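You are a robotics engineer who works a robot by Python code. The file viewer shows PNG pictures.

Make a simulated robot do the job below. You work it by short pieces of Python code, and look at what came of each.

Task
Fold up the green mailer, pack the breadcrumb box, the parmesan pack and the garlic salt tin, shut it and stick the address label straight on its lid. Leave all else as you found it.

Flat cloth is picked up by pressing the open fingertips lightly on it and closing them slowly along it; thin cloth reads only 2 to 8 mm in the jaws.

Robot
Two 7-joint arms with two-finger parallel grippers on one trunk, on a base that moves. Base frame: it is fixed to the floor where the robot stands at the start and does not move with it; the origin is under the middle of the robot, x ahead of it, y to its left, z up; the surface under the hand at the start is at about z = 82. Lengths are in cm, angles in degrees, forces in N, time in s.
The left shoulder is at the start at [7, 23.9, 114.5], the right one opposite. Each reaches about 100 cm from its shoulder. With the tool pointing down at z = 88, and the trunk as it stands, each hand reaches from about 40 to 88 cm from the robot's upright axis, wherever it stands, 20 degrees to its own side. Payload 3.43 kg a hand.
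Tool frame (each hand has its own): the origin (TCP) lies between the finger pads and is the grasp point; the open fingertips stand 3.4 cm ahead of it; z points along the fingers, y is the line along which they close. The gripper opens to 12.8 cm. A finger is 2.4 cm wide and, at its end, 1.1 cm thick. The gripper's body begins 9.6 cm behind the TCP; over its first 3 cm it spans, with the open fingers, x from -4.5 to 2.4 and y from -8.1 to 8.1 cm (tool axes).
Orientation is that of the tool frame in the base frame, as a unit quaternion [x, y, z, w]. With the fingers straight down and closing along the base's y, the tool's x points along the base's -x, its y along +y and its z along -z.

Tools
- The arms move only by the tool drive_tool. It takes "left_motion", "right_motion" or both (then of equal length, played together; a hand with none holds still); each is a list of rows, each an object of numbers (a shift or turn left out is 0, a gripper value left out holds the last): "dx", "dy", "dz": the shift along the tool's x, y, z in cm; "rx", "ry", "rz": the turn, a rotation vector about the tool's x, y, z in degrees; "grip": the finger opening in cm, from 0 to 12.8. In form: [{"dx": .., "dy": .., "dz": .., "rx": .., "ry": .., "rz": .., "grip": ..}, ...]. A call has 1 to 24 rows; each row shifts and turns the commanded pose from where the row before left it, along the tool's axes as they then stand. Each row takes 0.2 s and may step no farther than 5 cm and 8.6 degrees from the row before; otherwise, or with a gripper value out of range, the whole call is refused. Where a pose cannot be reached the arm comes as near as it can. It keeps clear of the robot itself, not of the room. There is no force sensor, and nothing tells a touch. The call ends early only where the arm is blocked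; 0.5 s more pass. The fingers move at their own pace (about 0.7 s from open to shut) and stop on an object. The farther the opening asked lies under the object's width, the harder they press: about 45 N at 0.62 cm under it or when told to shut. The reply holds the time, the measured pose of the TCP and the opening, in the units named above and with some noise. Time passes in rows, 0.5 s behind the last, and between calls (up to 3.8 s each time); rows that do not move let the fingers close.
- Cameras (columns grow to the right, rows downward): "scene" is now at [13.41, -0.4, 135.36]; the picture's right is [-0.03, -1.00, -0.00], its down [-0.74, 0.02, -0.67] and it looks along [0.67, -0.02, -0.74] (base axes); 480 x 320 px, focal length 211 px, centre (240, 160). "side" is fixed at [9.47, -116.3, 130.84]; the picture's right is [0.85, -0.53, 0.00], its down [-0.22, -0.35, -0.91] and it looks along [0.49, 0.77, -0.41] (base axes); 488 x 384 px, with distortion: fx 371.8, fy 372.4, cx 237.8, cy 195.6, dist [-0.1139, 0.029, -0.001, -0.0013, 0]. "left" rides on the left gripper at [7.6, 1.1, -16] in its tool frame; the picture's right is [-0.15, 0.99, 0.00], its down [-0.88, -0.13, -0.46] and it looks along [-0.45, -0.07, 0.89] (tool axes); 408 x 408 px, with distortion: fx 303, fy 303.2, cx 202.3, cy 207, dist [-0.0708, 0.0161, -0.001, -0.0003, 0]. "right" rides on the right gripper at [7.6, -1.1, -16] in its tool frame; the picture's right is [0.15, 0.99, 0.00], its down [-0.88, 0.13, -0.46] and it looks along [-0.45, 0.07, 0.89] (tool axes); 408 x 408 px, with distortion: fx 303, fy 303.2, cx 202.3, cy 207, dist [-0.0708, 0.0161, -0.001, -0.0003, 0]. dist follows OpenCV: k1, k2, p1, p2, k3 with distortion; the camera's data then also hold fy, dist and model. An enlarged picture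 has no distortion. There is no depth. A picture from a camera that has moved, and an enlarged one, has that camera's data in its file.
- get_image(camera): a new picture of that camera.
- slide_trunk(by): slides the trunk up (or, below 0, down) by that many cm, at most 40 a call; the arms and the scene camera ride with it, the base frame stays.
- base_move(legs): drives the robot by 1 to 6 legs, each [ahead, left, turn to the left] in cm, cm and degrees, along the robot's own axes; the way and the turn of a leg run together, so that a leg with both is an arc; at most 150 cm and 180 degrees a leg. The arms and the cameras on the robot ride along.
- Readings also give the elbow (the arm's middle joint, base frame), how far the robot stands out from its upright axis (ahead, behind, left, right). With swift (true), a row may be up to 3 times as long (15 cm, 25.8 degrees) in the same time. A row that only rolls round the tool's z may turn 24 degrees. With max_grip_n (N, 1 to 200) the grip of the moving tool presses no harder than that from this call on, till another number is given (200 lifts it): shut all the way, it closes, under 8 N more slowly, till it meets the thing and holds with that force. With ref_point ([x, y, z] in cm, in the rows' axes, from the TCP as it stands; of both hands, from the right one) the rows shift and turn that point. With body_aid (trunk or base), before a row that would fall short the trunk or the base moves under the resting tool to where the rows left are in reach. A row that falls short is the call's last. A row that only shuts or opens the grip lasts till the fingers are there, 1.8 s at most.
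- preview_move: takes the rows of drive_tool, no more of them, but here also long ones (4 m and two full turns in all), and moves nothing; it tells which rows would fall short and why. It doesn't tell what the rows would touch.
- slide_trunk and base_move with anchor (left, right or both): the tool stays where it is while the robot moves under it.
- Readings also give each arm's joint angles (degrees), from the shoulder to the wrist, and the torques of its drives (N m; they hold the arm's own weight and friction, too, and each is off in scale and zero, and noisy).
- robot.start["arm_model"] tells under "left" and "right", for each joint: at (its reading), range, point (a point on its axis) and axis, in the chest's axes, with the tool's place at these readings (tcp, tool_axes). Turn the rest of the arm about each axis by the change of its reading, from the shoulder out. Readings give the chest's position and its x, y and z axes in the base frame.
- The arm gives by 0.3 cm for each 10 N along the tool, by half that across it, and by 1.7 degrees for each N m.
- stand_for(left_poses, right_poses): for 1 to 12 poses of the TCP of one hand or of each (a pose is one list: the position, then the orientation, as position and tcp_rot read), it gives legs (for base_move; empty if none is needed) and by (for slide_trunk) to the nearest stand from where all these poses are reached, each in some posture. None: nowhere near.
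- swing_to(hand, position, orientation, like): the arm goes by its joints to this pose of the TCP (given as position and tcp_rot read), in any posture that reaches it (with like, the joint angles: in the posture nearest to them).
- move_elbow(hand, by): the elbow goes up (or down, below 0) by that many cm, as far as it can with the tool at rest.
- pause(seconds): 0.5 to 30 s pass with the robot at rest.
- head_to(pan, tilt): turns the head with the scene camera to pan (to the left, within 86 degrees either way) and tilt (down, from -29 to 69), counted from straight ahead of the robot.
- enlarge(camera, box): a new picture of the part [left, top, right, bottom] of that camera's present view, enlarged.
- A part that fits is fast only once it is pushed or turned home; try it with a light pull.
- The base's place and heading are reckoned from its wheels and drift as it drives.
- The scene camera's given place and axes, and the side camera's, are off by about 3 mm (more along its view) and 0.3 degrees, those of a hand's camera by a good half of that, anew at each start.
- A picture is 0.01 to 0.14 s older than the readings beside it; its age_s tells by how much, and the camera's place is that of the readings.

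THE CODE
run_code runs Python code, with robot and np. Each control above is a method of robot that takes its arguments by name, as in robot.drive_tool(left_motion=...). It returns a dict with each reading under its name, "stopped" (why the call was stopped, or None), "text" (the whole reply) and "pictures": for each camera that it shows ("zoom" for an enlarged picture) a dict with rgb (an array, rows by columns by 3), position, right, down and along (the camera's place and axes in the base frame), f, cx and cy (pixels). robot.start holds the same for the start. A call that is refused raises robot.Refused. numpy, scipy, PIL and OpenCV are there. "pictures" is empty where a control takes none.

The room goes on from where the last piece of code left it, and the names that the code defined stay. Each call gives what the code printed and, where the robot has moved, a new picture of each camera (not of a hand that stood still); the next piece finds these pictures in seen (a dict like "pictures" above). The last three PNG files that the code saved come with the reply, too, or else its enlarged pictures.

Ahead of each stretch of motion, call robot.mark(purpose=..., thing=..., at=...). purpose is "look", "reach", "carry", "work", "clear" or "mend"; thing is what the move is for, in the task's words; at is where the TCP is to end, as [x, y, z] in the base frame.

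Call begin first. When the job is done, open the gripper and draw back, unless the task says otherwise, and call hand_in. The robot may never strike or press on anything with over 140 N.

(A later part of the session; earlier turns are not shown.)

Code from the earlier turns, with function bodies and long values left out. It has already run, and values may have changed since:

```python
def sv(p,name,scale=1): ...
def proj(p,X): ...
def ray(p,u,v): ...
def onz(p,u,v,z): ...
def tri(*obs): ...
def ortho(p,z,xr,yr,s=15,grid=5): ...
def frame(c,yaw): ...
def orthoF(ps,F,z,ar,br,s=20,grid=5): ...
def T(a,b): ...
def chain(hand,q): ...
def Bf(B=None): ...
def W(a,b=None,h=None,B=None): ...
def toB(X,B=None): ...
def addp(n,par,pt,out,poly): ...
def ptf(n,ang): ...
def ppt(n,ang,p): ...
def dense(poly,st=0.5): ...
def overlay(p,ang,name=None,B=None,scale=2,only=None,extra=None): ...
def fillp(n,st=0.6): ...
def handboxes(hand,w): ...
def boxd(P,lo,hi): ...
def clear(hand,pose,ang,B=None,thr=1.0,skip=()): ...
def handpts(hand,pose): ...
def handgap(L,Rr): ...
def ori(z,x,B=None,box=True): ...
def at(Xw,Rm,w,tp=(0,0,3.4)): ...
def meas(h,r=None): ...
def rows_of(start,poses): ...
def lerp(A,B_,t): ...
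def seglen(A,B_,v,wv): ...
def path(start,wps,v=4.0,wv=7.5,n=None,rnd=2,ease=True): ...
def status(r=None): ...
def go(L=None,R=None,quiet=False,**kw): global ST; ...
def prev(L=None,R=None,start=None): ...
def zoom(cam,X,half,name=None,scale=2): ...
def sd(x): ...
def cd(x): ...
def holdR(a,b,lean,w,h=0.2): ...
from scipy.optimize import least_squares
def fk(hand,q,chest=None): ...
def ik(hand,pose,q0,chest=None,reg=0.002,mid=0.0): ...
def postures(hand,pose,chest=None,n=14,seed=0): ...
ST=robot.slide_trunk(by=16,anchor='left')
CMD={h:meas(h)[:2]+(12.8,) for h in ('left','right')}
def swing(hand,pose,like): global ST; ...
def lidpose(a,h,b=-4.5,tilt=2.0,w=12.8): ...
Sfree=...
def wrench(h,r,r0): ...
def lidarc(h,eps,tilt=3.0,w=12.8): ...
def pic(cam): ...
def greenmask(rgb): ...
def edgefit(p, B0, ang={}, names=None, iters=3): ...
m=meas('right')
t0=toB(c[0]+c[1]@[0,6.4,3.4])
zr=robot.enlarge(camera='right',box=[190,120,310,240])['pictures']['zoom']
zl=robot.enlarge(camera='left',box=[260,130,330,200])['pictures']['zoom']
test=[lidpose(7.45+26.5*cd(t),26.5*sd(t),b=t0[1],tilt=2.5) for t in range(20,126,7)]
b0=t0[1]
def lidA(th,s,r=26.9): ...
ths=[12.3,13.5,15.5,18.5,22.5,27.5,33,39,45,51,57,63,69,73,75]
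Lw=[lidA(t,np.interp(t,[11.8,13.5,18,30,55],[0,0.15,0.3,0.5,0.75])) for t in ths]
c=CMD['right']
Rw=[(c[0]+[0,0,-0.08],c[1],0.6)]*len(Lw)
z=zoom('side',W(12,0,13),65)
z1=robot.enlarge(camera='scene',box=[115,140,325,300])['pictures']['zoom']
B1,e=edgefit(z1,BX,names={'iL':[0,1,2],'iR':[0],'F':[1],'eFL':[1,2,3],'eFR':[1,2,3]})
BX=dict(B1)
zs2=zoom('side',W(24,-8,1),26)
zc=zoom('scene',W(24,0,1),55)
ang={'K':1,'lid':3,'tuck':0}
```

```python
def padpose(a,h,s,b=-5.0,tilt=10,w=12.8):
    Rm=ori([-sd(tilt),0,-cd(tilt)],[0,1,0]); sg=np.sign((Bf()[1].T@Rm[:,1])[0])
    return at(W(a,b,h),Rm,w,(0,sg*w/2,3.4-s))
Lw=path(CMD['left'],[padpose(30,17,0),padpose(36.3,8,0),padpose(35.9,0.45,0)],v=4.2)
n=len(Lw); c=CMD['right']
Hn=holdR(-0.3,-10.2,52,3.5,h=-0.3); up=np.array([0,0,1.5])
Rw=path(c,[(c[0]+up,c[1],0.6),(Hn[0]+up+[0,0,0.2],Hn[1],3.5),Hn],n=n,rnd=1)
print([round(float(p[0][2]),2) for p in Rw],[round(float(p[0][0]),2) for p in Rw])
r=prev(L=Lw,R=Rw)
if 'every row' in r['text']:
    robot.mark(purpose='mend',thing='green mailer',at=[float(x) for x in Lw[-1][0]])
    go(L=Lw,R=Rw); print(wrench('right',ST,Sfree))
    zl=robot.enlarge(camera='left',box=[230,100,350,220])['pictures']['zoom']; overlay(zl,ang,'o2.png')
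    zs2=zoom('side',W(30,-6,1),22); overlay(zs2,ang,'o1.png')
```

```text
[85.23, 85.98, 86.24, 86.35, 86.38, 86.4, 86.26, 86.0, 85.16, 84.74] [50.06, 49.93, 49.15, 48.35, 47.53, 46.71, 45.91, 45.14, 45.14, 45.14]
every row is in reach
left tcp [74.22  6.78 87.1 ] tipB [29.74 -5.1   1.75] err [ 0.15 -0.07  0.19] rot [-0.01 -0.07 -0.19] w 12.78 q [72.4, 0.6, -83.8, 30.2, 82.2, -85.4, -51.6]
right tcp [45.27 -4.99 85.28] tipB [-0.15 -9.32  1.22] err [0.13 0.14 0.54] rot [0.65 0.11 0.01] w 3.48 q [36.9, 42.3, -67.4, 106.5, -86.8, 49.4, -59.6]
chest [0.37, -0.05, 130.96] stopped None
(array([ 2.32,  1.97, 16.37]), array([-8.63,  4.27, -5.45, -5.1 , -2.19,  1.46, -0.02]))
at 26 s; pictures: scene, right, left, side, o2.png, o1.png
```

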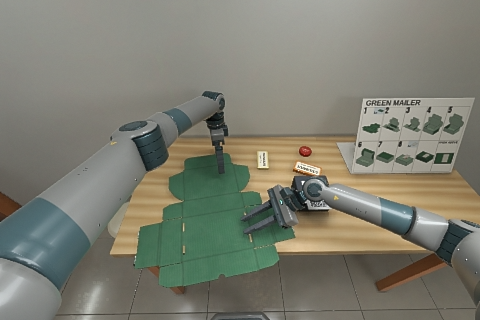

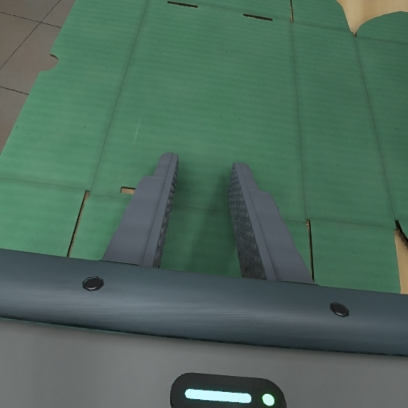

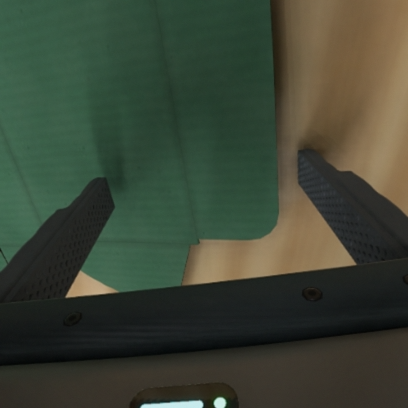

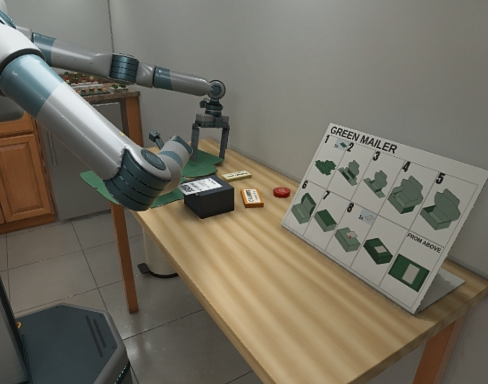

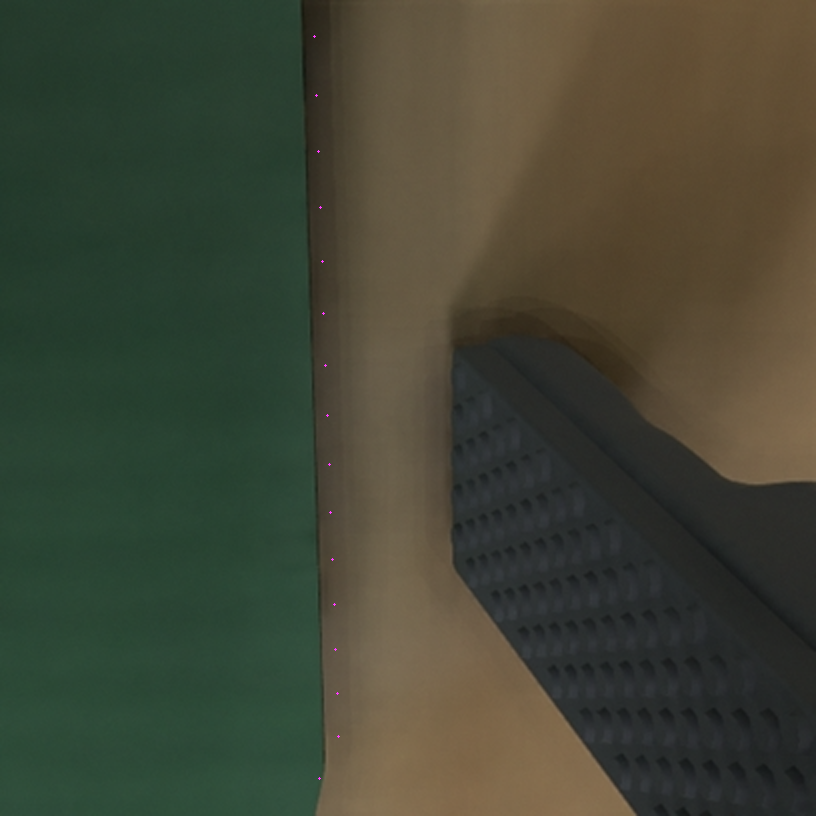

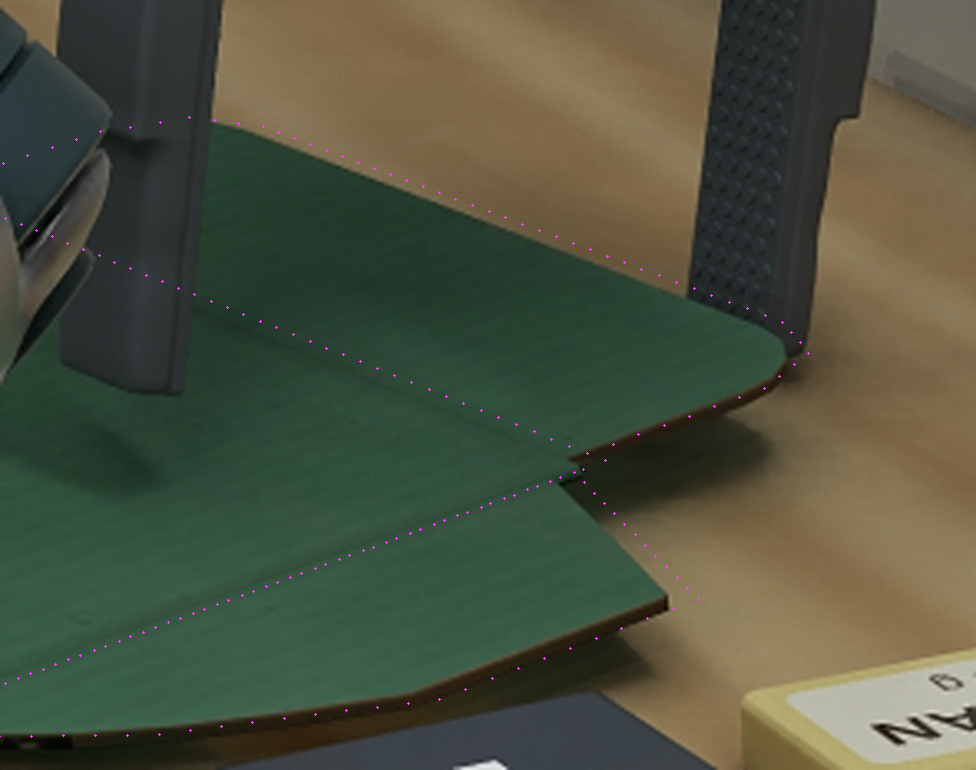

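```python
def arcK(th,r,s,sh): return padpose(7.15-sh+r*cd(th),r*sd(th),s)
Lw=[padpose(35.3,1.4,1.15),padpose(34.6,1.35,1.15),padpose(34.25,1.45,1.15)]
for t in (4.5,7,10.5,15,20.5,27,34,41,48,55,62,69,76):
    Lw.append(arcK(t,np.interp(t,[0,50,76],[27.1,27.1,27.3]),np.interp(t,[0,50,76],[1.15,1.15,3.2]),np.interp(t,[0,25,60,80],[0,0.2,0.2,0])))
for t,r_ in ((82,23),(88,21),(94,19.2),(100,18),(106,17.5),(112,17.5),(116,17.5)):
    Lw.append(arcK(t,r_,0,-0.3))
print(len(Lw),max(np.linalg.norm(a[0]-b[0]) for a,b in zip(Lw,Lw[1:])),min(handgap(a,CMD['right'])[0] for a in Lw[-4:]))
r=prev(L=Lw)
if 'every row' in r['text']:
    robot.mark(purpose='work',thing='green mailer',at=[float(x) for x in Lw[-1][0]])
    go(L=Lw); print(wrench('right',ST,Sfree))
    ang={'K':108,'lid':12}
    z=zoom('side',W(5,0,13),65); overlay(z,ang,'o1.png'); overlay(pic('right'),ang,'o2.png')
```

```text
23 3.3088308427892517 11.32739668055685
every row is in reach
left tcp [ 38.52   1.08 102.02] tipB [-6.4  -4.95 16.67] err [ 0.1   0.07 -0.17] rot [ 0.01 -0.24 -0.11] w 12.78 q [75.4, 19.2, -84.0, 125.0, 88.0, -94.8, 24.6]
right tcp [45.3  -4.97 85.28] tipB [-0.11 -9.3   1.22] err [0.16 0.16 0.54] rot [0.79 0.12 0.01] w 3.48 q [36.9, 42.3, -67.4, 106.3, -86.7, 49.4, -59.8]
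chest [0.37, 0.0, 131.0] stopped None
(array([ 1.45,  1.2 , 16.85]), array([-8.3 ,  3.82, -5.4 , -5.33, -2.21,  1.46, -0.12]))
at 31 s; pictures: scene, left, side, o1.png, o2.png
```

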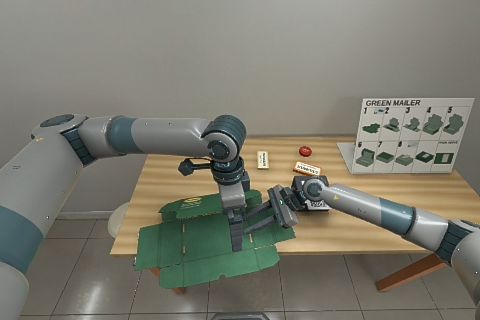

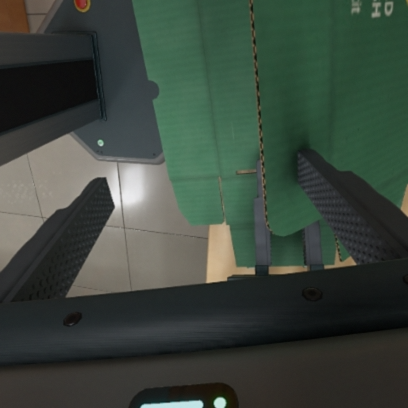

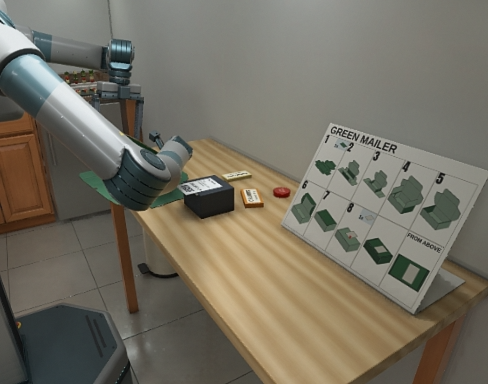

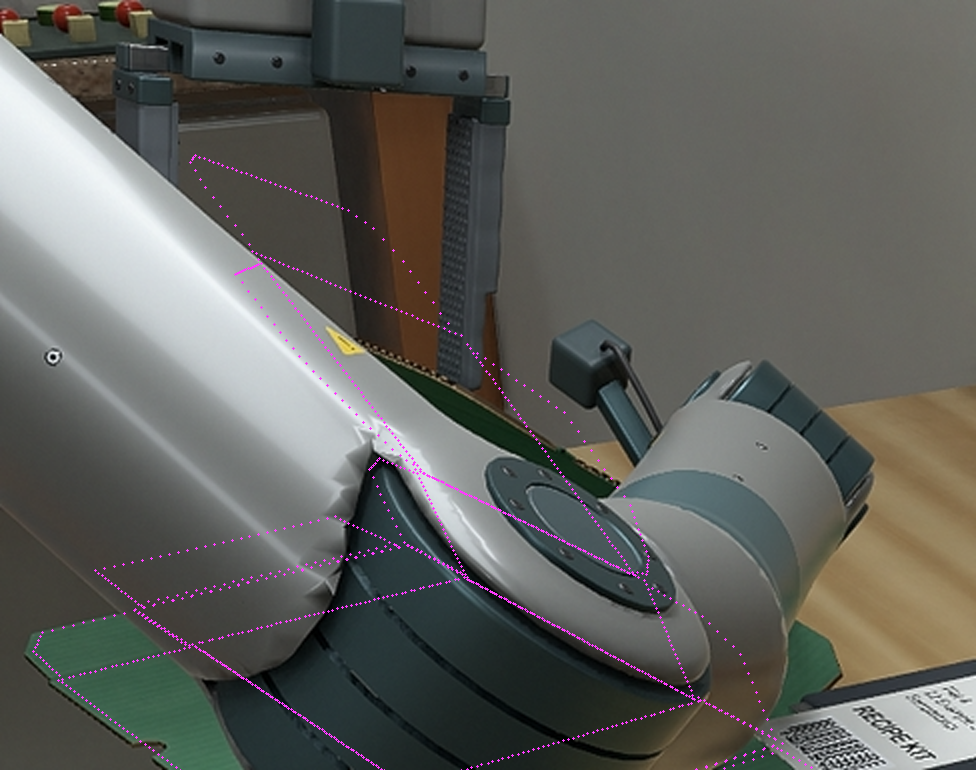

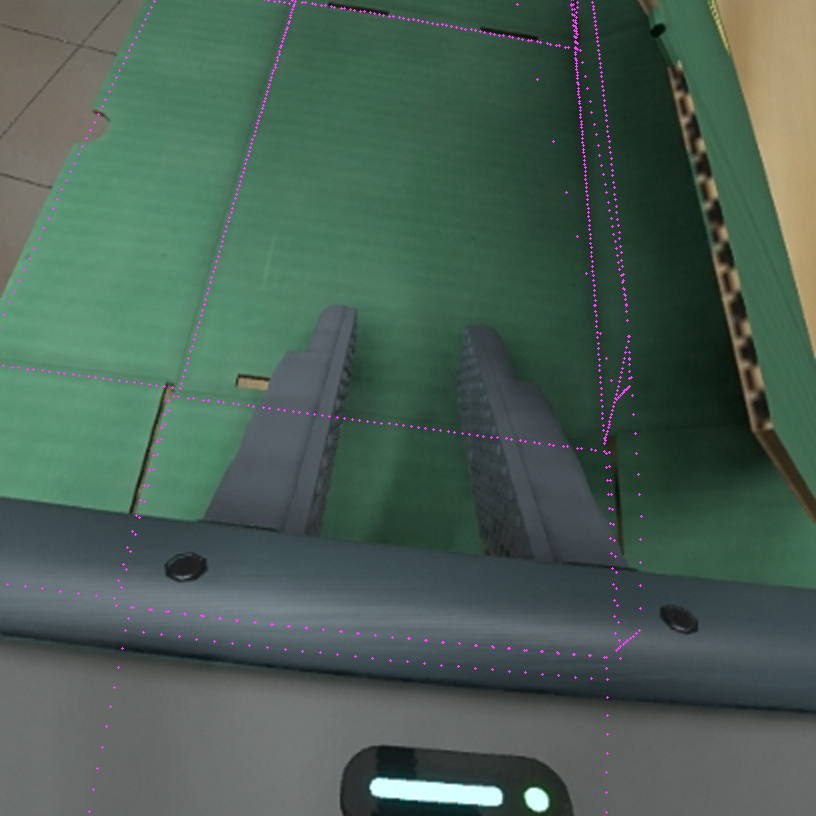

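```python
zc=zoom('scene',W(8,5,4),75)
ang={'K':10,'lid':122,'tuck':0}
overlay(zc,ang,'o1.png'); overlay(z,ang,'o2.png'); overlay(pic('left'),ang,'o3.png');
```

```text
at 31 s; pictures: o1.png, o2.png, o3.png
```

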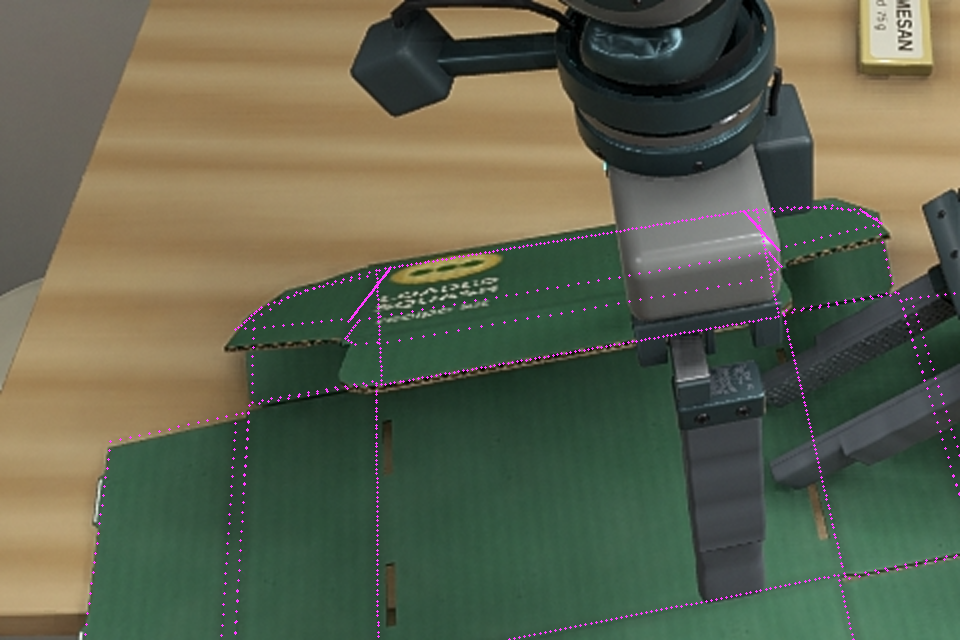

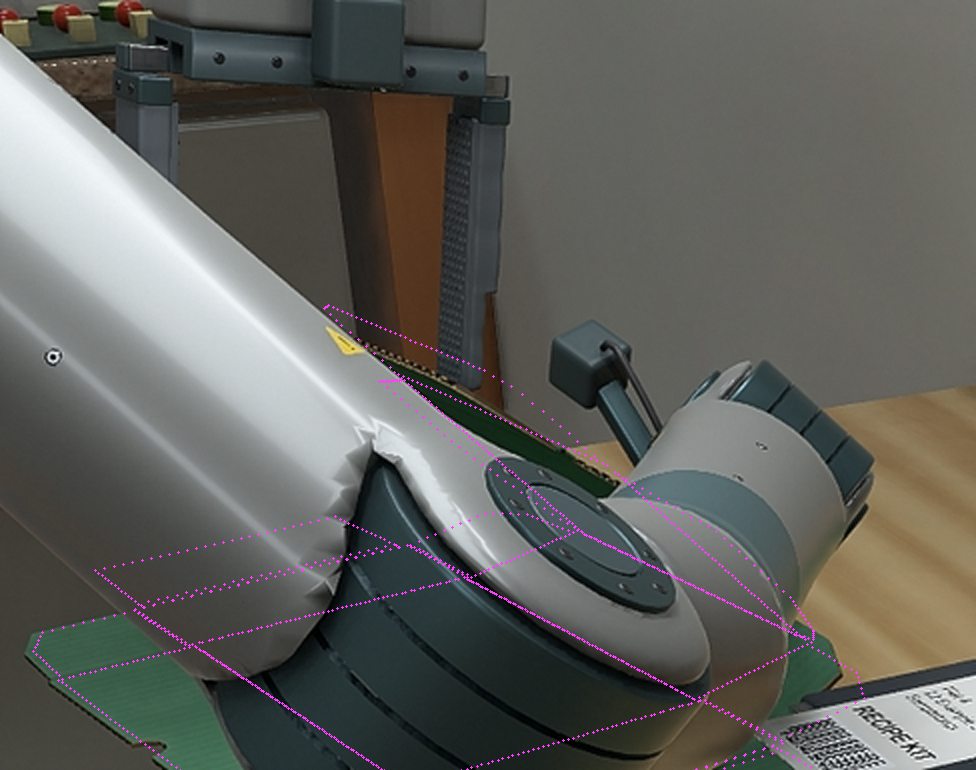

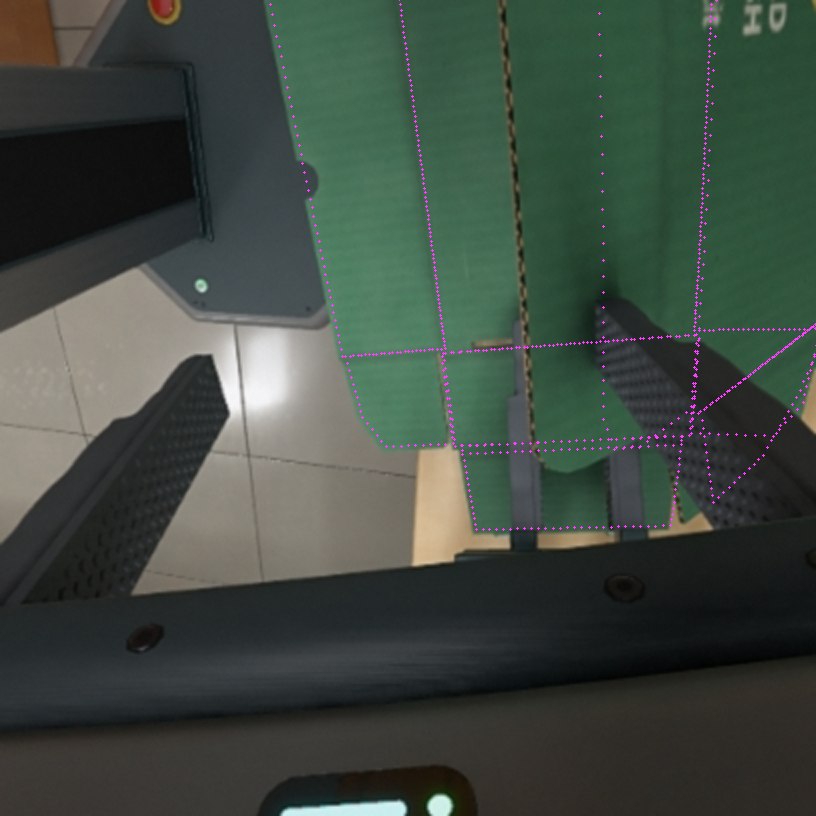

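```python
def angfit(obs,ang0,keys,B=None,freeB=False):
    B=dict(B or BX)
    def f(x):
        a=dict(ang0); a.update(dict(zip(keys,x[:len(keys)])))
        Bb=dict(x=x[-3],y=x[-2],yaw=x[-1]) if freeB else B
        return np.concatenate([(proj(p,W(ppt(n,a,[q[0],q[1],0.1]),B=Bb))-np.array(uv))/p['f']*np.linalg.norm(p['position']-W(0,0,0)) for p,n,q,uv in obs])
    s=least_squares(f,[ang0.get(k,0) for k in keys]+([B['x'],B['y'],B['yaw']] if freeB else []))
    a=dict(ang0); a.update({k:round(float(v),1) for k,v in zip(keys,s.x)})
    print(a,'res',s.fun.round(2)); return (a,dict(x=float(s.x[-3]),y=float(s.x[-2]),yaw=float(s.x[-1]))) if freeB else a
ang=angfit([(zc,'wL',(26.1,16.4),(113,174.5)),(zc,'wR',(26.1,-16.4),(444,119)),(zc,'lid',(28.85,10.5),(171.5,170)),(zc,'lid',(14.3,10.5),(195,133.5)),(zc,'tuck',(35.05,7.8),(188,194))],ang,['K','lid','tuck'])
RV=ori([0,0,-1],[0,1,0])
G=at(W(14.0,-2,10.6),RV,12.8)
Lw=path(CMD['left'],[G],v=3.0)
r=prev(L=Lw)
if 'every row' in r['text']:
    robot.mark(purpose='mend',thing='green mailer',at=[float(x) for x in G[0]])
    go(L=Lw)
    zc=zoom('scene',W(10,3,6),75); z=zoom('side',W(14,0,11),55)
    ang={'K':3,'lid':100}
    overlay(zc,ang,'o1.png'); overlay(z,ang,'o2.png'); overlay(pic('left'),ang,'o3.png');
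```

```text
{'K': 29.0, 'lid': 108.8, 'tuck': 1.9} res [ 0.01 -0.18  0.21 -0.13  0.01  0.22 -0.37 -0.43  0.58 -0.1 ]
every row is in reach
left tcp [57.53  7.24 96.01] tipB [13.96 -1.94 10.61] err [-0.08  0.05  0.01] rot [ 0.11 -0.4  -0.07] w 12.78 q [75.7, 25.2, -87.3, 101.6, 76.2, -89.1, -4.6]
right tcp [45.3  -4.96 85.28] tipB [-0.11 -9.3   1.22] err [0.16 0.17 0.54] rot [0.65 0.11 0.01] w 3.48 q [37.0, 42.4, -67.3, 106.7, -86.8, 49.5, -59.3]
chest [0.31, -0.05, 130.77] stopped None
at 34 s; pictures: scene, left, side, o1.png, o2.png, o3.png
```

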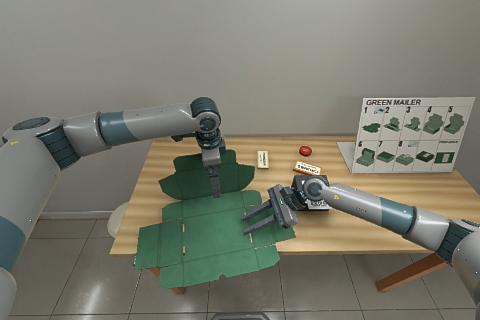

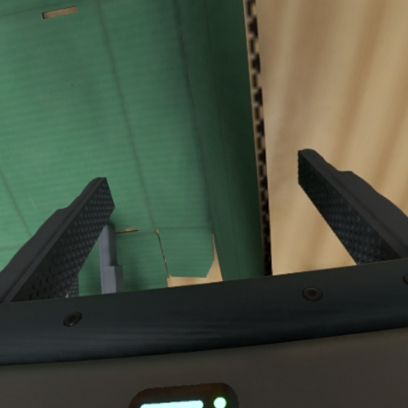

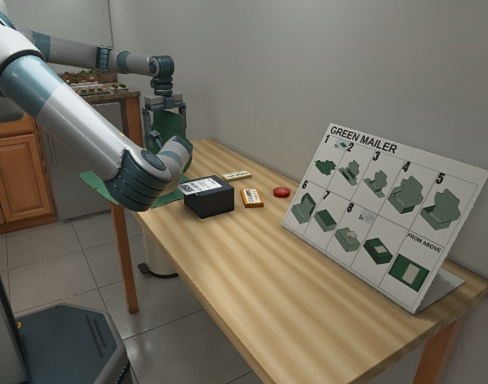

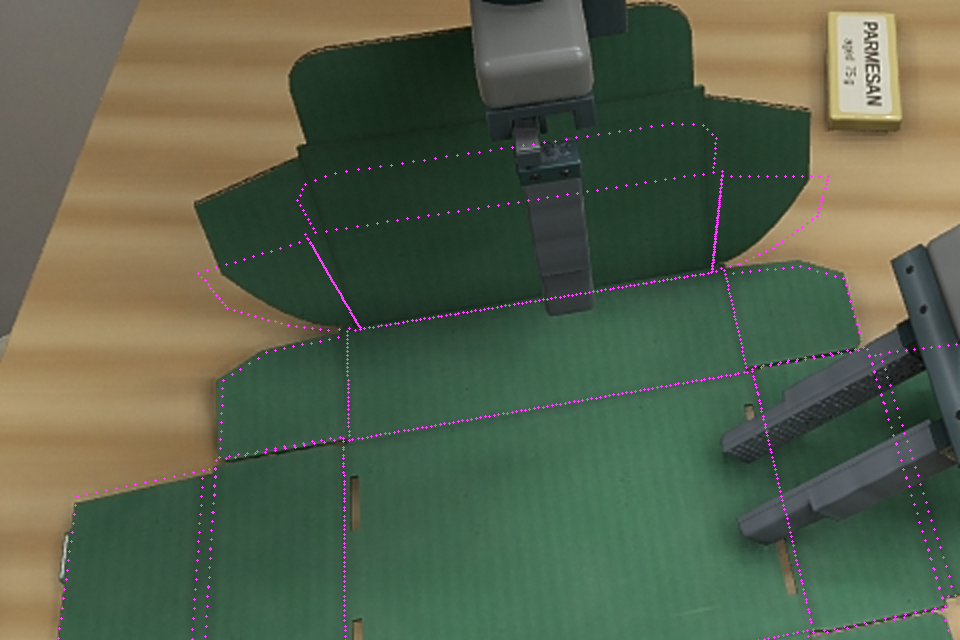

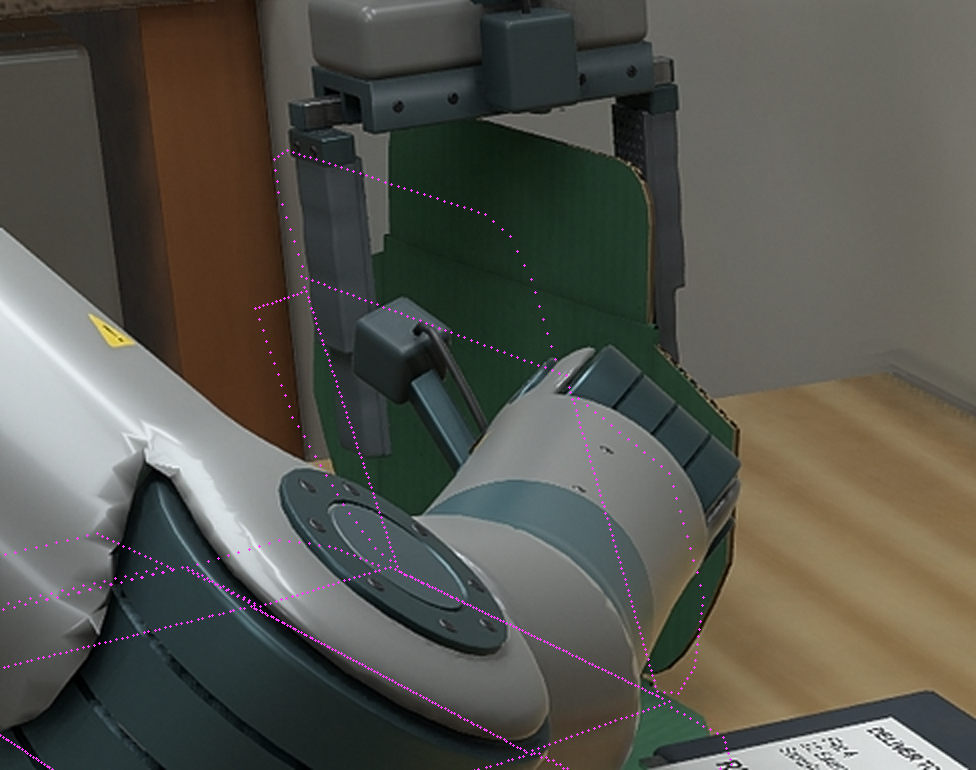

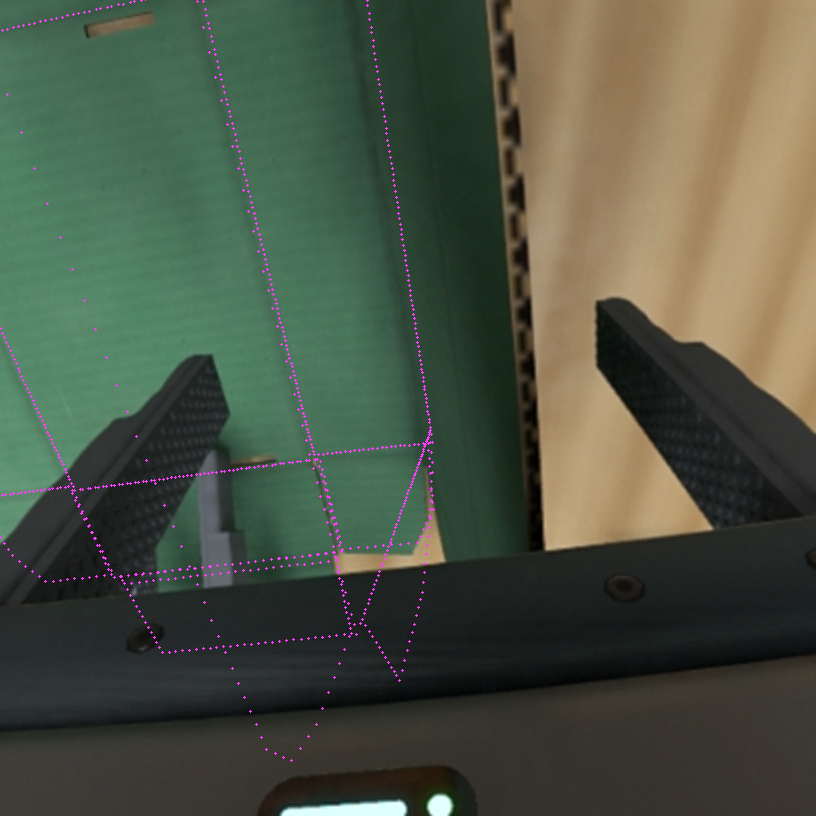

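```python
ang=angfit([(zc,'wL',(26.1,16.4),(97.5,101)),(zc,'wR',(26.1,-16.4),(405.5,55.5)),(zc,'lid',(28.85,10.5),(149,72.5)),(zc,'lid',(28.85,-10.5),(352,43)),(zc,'K',(14.3,11.3),(174,165)),(zc,'eKL',(12.45,18.3),(108.5,191)),(zc,'eKR',(12.45,-18.3),(422,137))],{'K':5,'lid':80},['K','lid'])
overlay(zc,ang,'o1.png'); overlay(pic('right'),ang,'o2.png'); overlay(pic('left'),ang,'o3.png');
```

```text
{'K': 8.5, 'lid': 74.5} res [ 0.23 -0.11  0.04 -0.06  0.27  0.04  0.06  0.11 -0.18 -0.19  0.22 -0.3
  0.04  0.04]
at 34 s; pictures: o1.png, o2.png, o3.png
```

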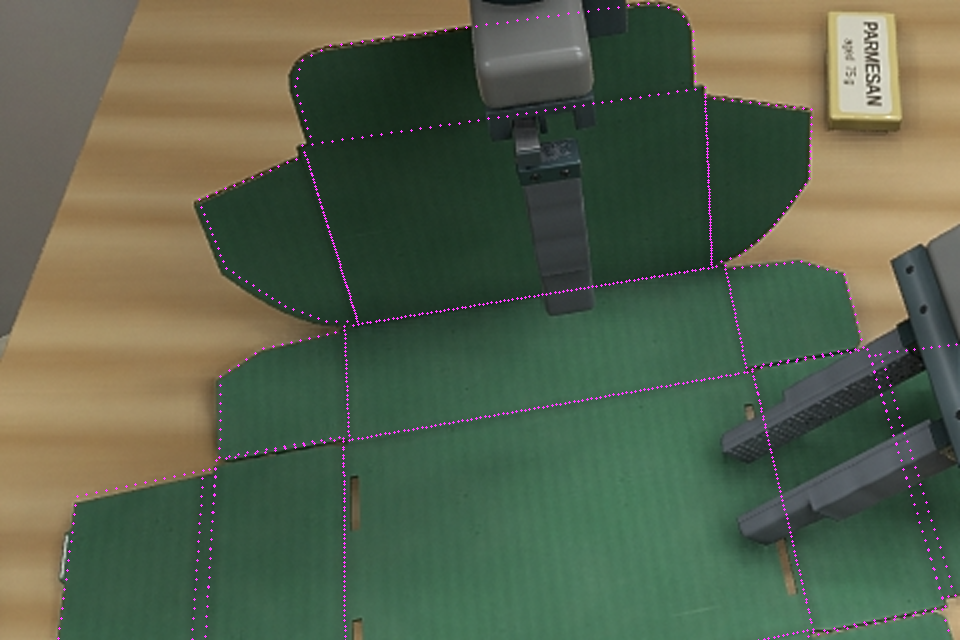

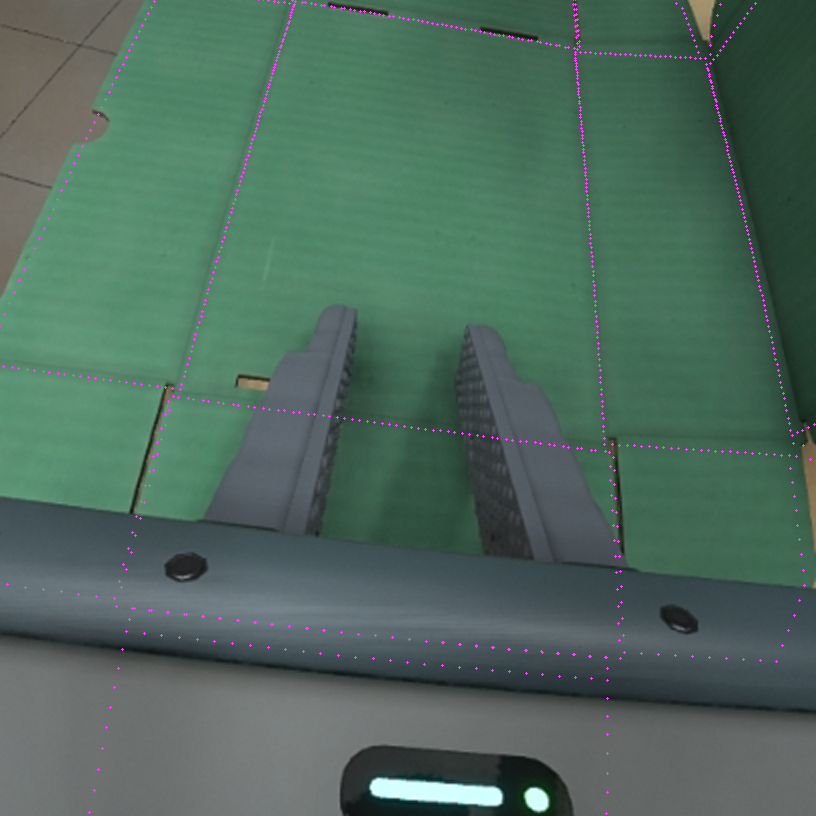

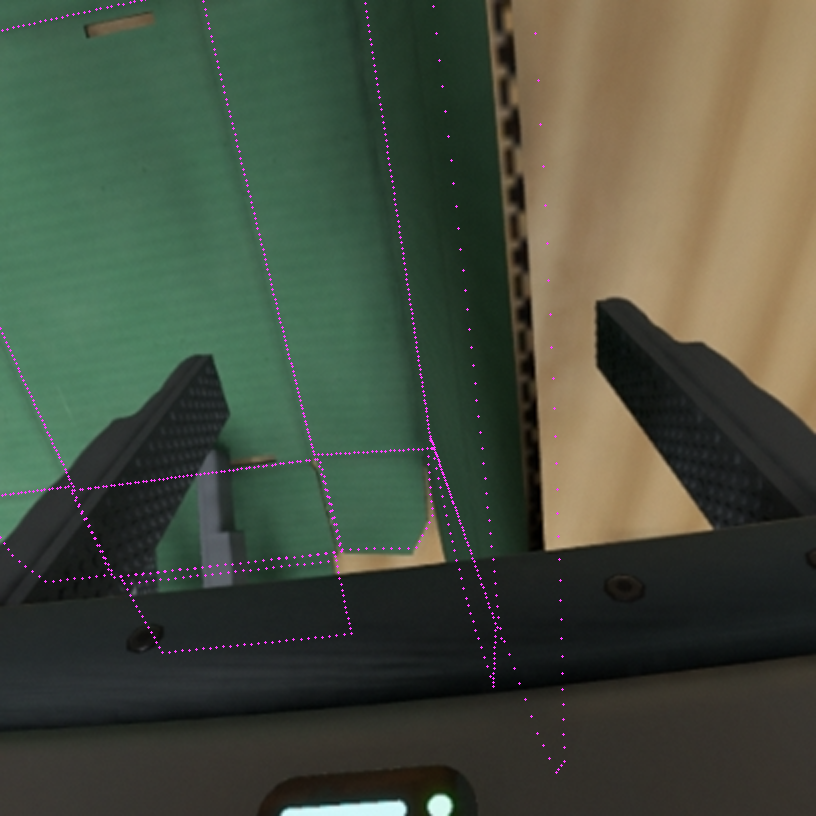

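```python
def lidgrip(K,ab,d=9.45,w=0.0,b=-2):
    u=np.array([cd(ab),0,sd(ab)]); Rm=ori(-u,[0,1,0])
    return at(W(np.array([7.4+6.85*cd(K),b,0.1+6.85*sd(K)])+d*u),Rm,w)
for K in (120,125,128): print(K,clear('right',meas('right'),{'K':K,'lid':75-K},skip=('base',),thr=0.7))
G0=lidgrip(8.5,90,9.5)
Ks=[14,24,36,49,62,75,88,100,111,120,125,125,119,108,97,92]
Lw=[lidgrip(K,np.interp(i,[0,3,10,15],[90,90,76,76])) for i,K in enumerate(Ks)]
r=prev(L=[G0]+Lw)
if 'every row' in r['text']:
    robot.mark(purpose='work',thing='green mailer',at=[float(x) for x in Lw[-1][0]])
    go(L=[G0[:2]+(6.0,),G0[:2]+(0.0,),G0,G0,G0,G0],max_grip_n=20)
    zl=pic('left'); sv(zl,'o3.png')
    if ST['left_grip_width']<0.8:
        go(L=Lw)
        ang={'K':92,'lid':-16}
        zc=zoom('scene',W(5,3,4),85); overlay(zc,ang,'o1.png'); overlay(pic('right'),ang,'o2.png')
```

```text
120 []
125 [('eKR', 'F+', 0.29)]
128 [('K', 'F+', 0.49), ('eKR', 'F+', 0.01)]
every row is in reach
left tcp [57.69  7.27 95.99] tipB [14.09 -1.93 10.59] err [-0.09  0.05 -0.02] rot [ 0.15  0.17 -0.07] w 0.25 q [75.6, 25.1, -87.0, 100.9, 76.7, -89.4, -5.2]
right tcp [45.28 -4.97 85.28] tipB [-0.13 -9.3   1.22] err [0.14 0.16 0.54] rot [0.79 0.12 0.01] w 3.48 q [37.0, 42.4, -67.4, 106.7, -86.8, 49.5, -59.3]
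chest [0.29, -0.08, 130.77] stopped None
left tcp [ 53.87   6.75 101.39] tipB [ 9.45 -1.78 16.08] err [-0.05  0.16 -0.02] rot [ 1.07 -0.38  0.45] w 0.27 q [77.3, 24.5, -82.4, 99.5, 92.1, -96.2, -5.2]
right tcp [45.34 -5.08 85.39] tipB [-0.08 -9.42  1.33] err [0.2  0.05 0.65] rot [ 0.74 -0.1  -0.1 ] w 3.48 q [36.7, 42.3, -67.4, 106.3, -86.8, 49.1, -60.1]
chest [0.43, -0.18, 131.27] stopped None
at 44 s; pictures: scene, left, side, o3.png, o1.png, o2.png
```

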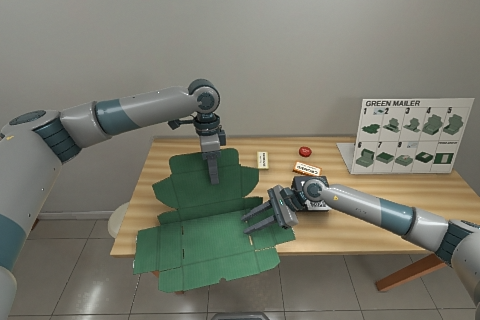

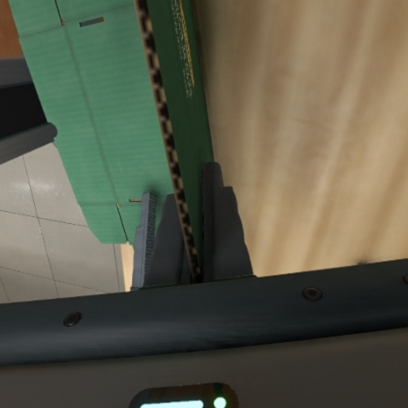

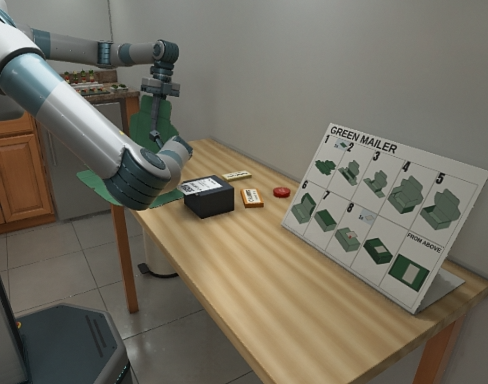

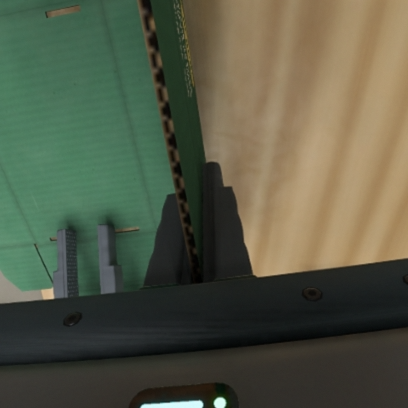

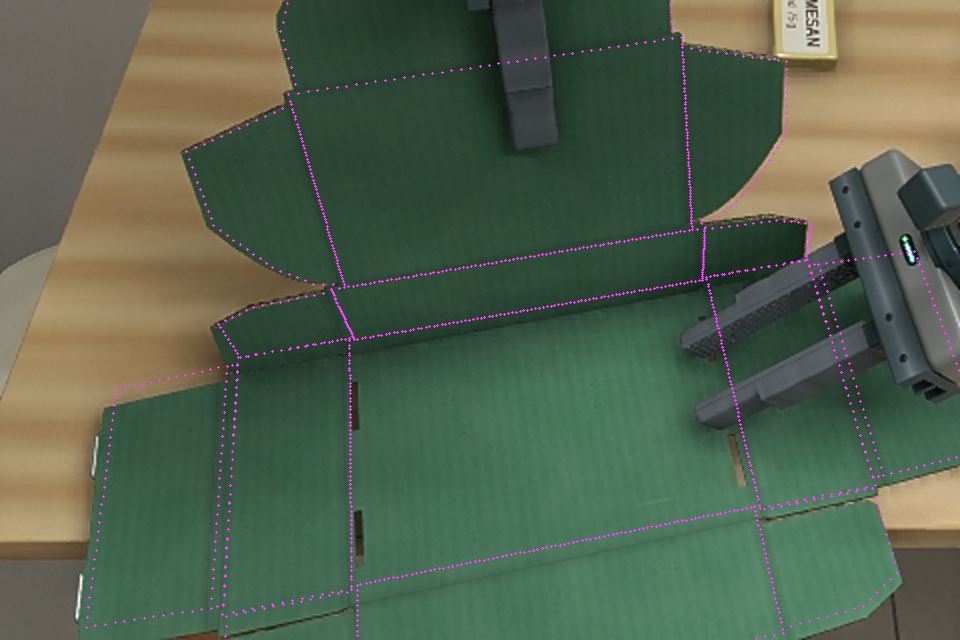

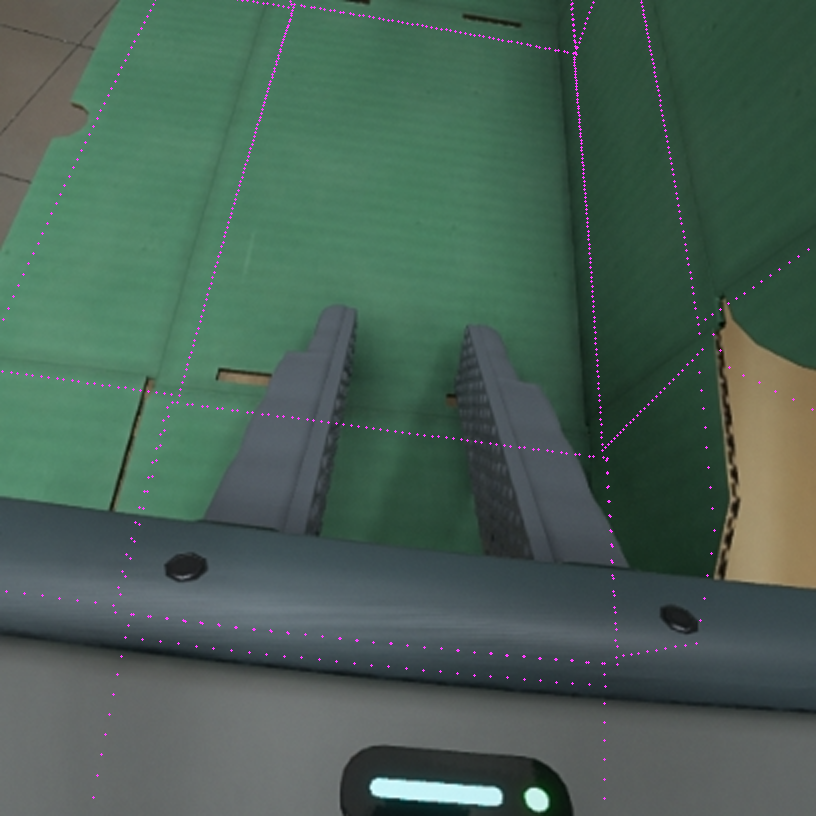

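```python
z1=robot.enlarge(camera='scene',box=[115,150,325,310])['pictures']['zoom']
B1,e=edgefit(z1,dict(x=42.8,y=7.0,yaw=9.8),names={'iL':[0,1,2],'iR':[0],'F':[1],'eFL':[1,2,3],'eFR':[1,2,3]}); print(B1,e); BX=dict(B1)
def rampF(th,lean,b=4,r=6.8,s=0,side=0):
    # closed fingers, back of the far finger against the front wall
    Rm=ori([sd(lean)*cd(side),-sd(lean)*sd(side),-cd(lean)],[0,1,0]); sg=np.sign((Bf()[1].T@Rm[:,1])[0])
    return at(W(-7.45-r*cd(th),b,0.15+r*sd(th)),Rm,0,(0,sg*1.1,3.4-s))
for dx,dz in ((0,0),(0,7),(0,14),(-10,0),(-14,0)):
    ch=np.array(ST['chest position'])+[dx,0,dz]; print('base',dx,'trunk',dz)
    for lean in (20,30,40,50):
        p=rampF(0,lean,s=3); best=[]
        for q0 in ([50,30,-110,130,30,-95,30],[10,26,-72,130,-25,-100,-15],[30,50,-70,125,40,-80,0]):
            q,e,m=ik('left',p,q0,ch,reg=0,mid=0.1); best.append((round(e,2),round(m),q.round(0),fk('left',q,ch)[2][3].round(0)))
        print('  lean',lean,max(best,key=lambda b:b[1]-100*b[0]))
```

```text
{'x': 42.48838752623586, 'y': 7.023568432771859, 'yaw': 10.21199907222187} 0.5545938883238023
base 0 trunk 0
  lean 20 (0.0, 5, array([  52.,   17., -121.,  139.,   23., -110.,   48.]), array([ 39.,  34., 104.]))
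  lean 30 (0.0, 6, array([ -19.,   13.,  -54.,  138.,  -35., -100.,  -37.]), array([-5., 31., 91.]))
  lean 40 (0.0, 9, array([-15.,  19., -65., 135., -45., -96., -25.]), array([-3., 35., 91.]))
  lean 50 (0.0, 14, array([-11.,  22., -75., 130., -55., -96., -15.]), array([ 0., 37., 91.]))
base 0 trunk 7
  lean 20 (0.0, 15, array([ -10.,   19.,  -58.,  129.,  -17., -100.,  -24.]), array([ 2., 35., 97.]))
  lean 30 (0.0, 17, array([-10.,  21., -64., 127., -29., -95., -19.]), array([ 1., 37., 98.]))
  lean 40 (0.0, 20, array([-15.,  21., -64., 124., -44., -87., -17.]), array([-2., 36., 98.]))
  lean 50 (0.0, 26, array([-15.,  22., -69., 118., -56., -84.,  -9.]), array([-3., 37., 98.]))
base 0 trunk 14
  lean 20 (0.0, 25, array([ -7.,  22., -61., 118., -16., -90., -17.]), array([  3.,  37., 105.]))
  lean 30 (0.0, 28, array([-11.,  21., -64., 116., -30., -84., -13.]), array([  1.,  37., 105.]))
  lean 40 (0.0, 33, array([-12.,  21., -67., 111., -43., -81.,  -7.]), array([ -1.,  37., 105.]))
  lean 50 (0.0, 38, array([-18.,  19., -64., 106., -59., -74.,  -2.]), array([ -4.,  35., 105.]))
base -10 trunk 0
  lean 20 (0.0, 13, array([  60.,   22., -114.,  131.,   30.,  -97.,   37.]), array([ 32.,  37., 110.]))
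  lean 30 (0.0, 12, array([  -5.,   12.,  -49.,  132.,  -23., -103.,  -38.]), array([-5., 30., 89.]))
  lean 40 (0.0, 14, array([ -6.,  15., -55., 130., -33., -95., -32.]), array([-6., 33., 89.]))
  lean 50 (0.0, 17, array([ -6.,  19., -62., 127., -44., -90., -23.]), array([-6., 35., 90.]))
base -14 trunk 0
  lean 20 (0.0, 17, array([  61.,   24., -110.,  127.,   32.,  -94.,   31.]), array([ 28.,  39., 111.]))
  lean 30 (0.0, 16, array([ -8.,   3., -37., 128., -24., -98., -51.]), array([-10.,  24.,  88.]))
  lean 40 (0.0, 17, array([ -1.,  15., -54., 127., -28., -96., -31.]), array([-6., 33., 89.]))
  lean 50 (0.0, 20, array([ -3.,  17., -58., 124., -40., -88., -25.]), array([-7., 34., 90.]))
at 44 s; pictures: 116_zoom.png
```

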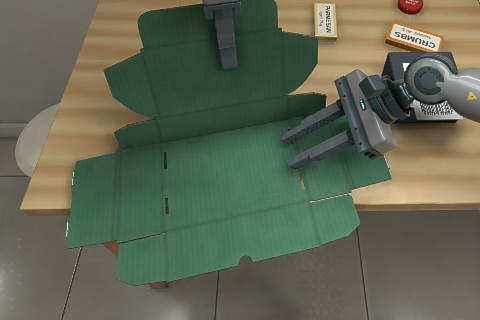

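```python
c=CMD['left']
robot.mark(purpose='clear',thing='green mailer',at=[float(x) for x in c[0]])
go(L=[c[:2]+(9.0,)])
zc=zoom('scene',W(5,3,8),85); ang={'K':80,'lid':-8}; overlay(zc,ang,'o1.png'); pr=pic('right'); overlay(pr,ang,'o2.png'); overlay(pic('left'),ang,'o3.png');
```

```text
left tcp [ 53.78   6.86 101.48] tipB [10.26 -2.15 16.18] err [-0.14  0.27  0.07] rot [-0.08  0.09  0.09] w 8.98 q [77.0, 24.8, -82.0, 99.2, 92.5, -95.9, -6.4]
right tcp [45.28 -4.98 85.26] tipB [ 0.67 -9.6   1.2 ] err [0.14 0.15 0.52] rot [ 0.72  0.11 -0.17] w 3.48 q [36.7, 42.2, -67.4, 106.1, -86.7, 49.3, -60.1]
chest [0.37, 0.05, 131.16] stopped None
at 45 s; pictures: scene, left, side, o1.png, o2.png, o3.png
```

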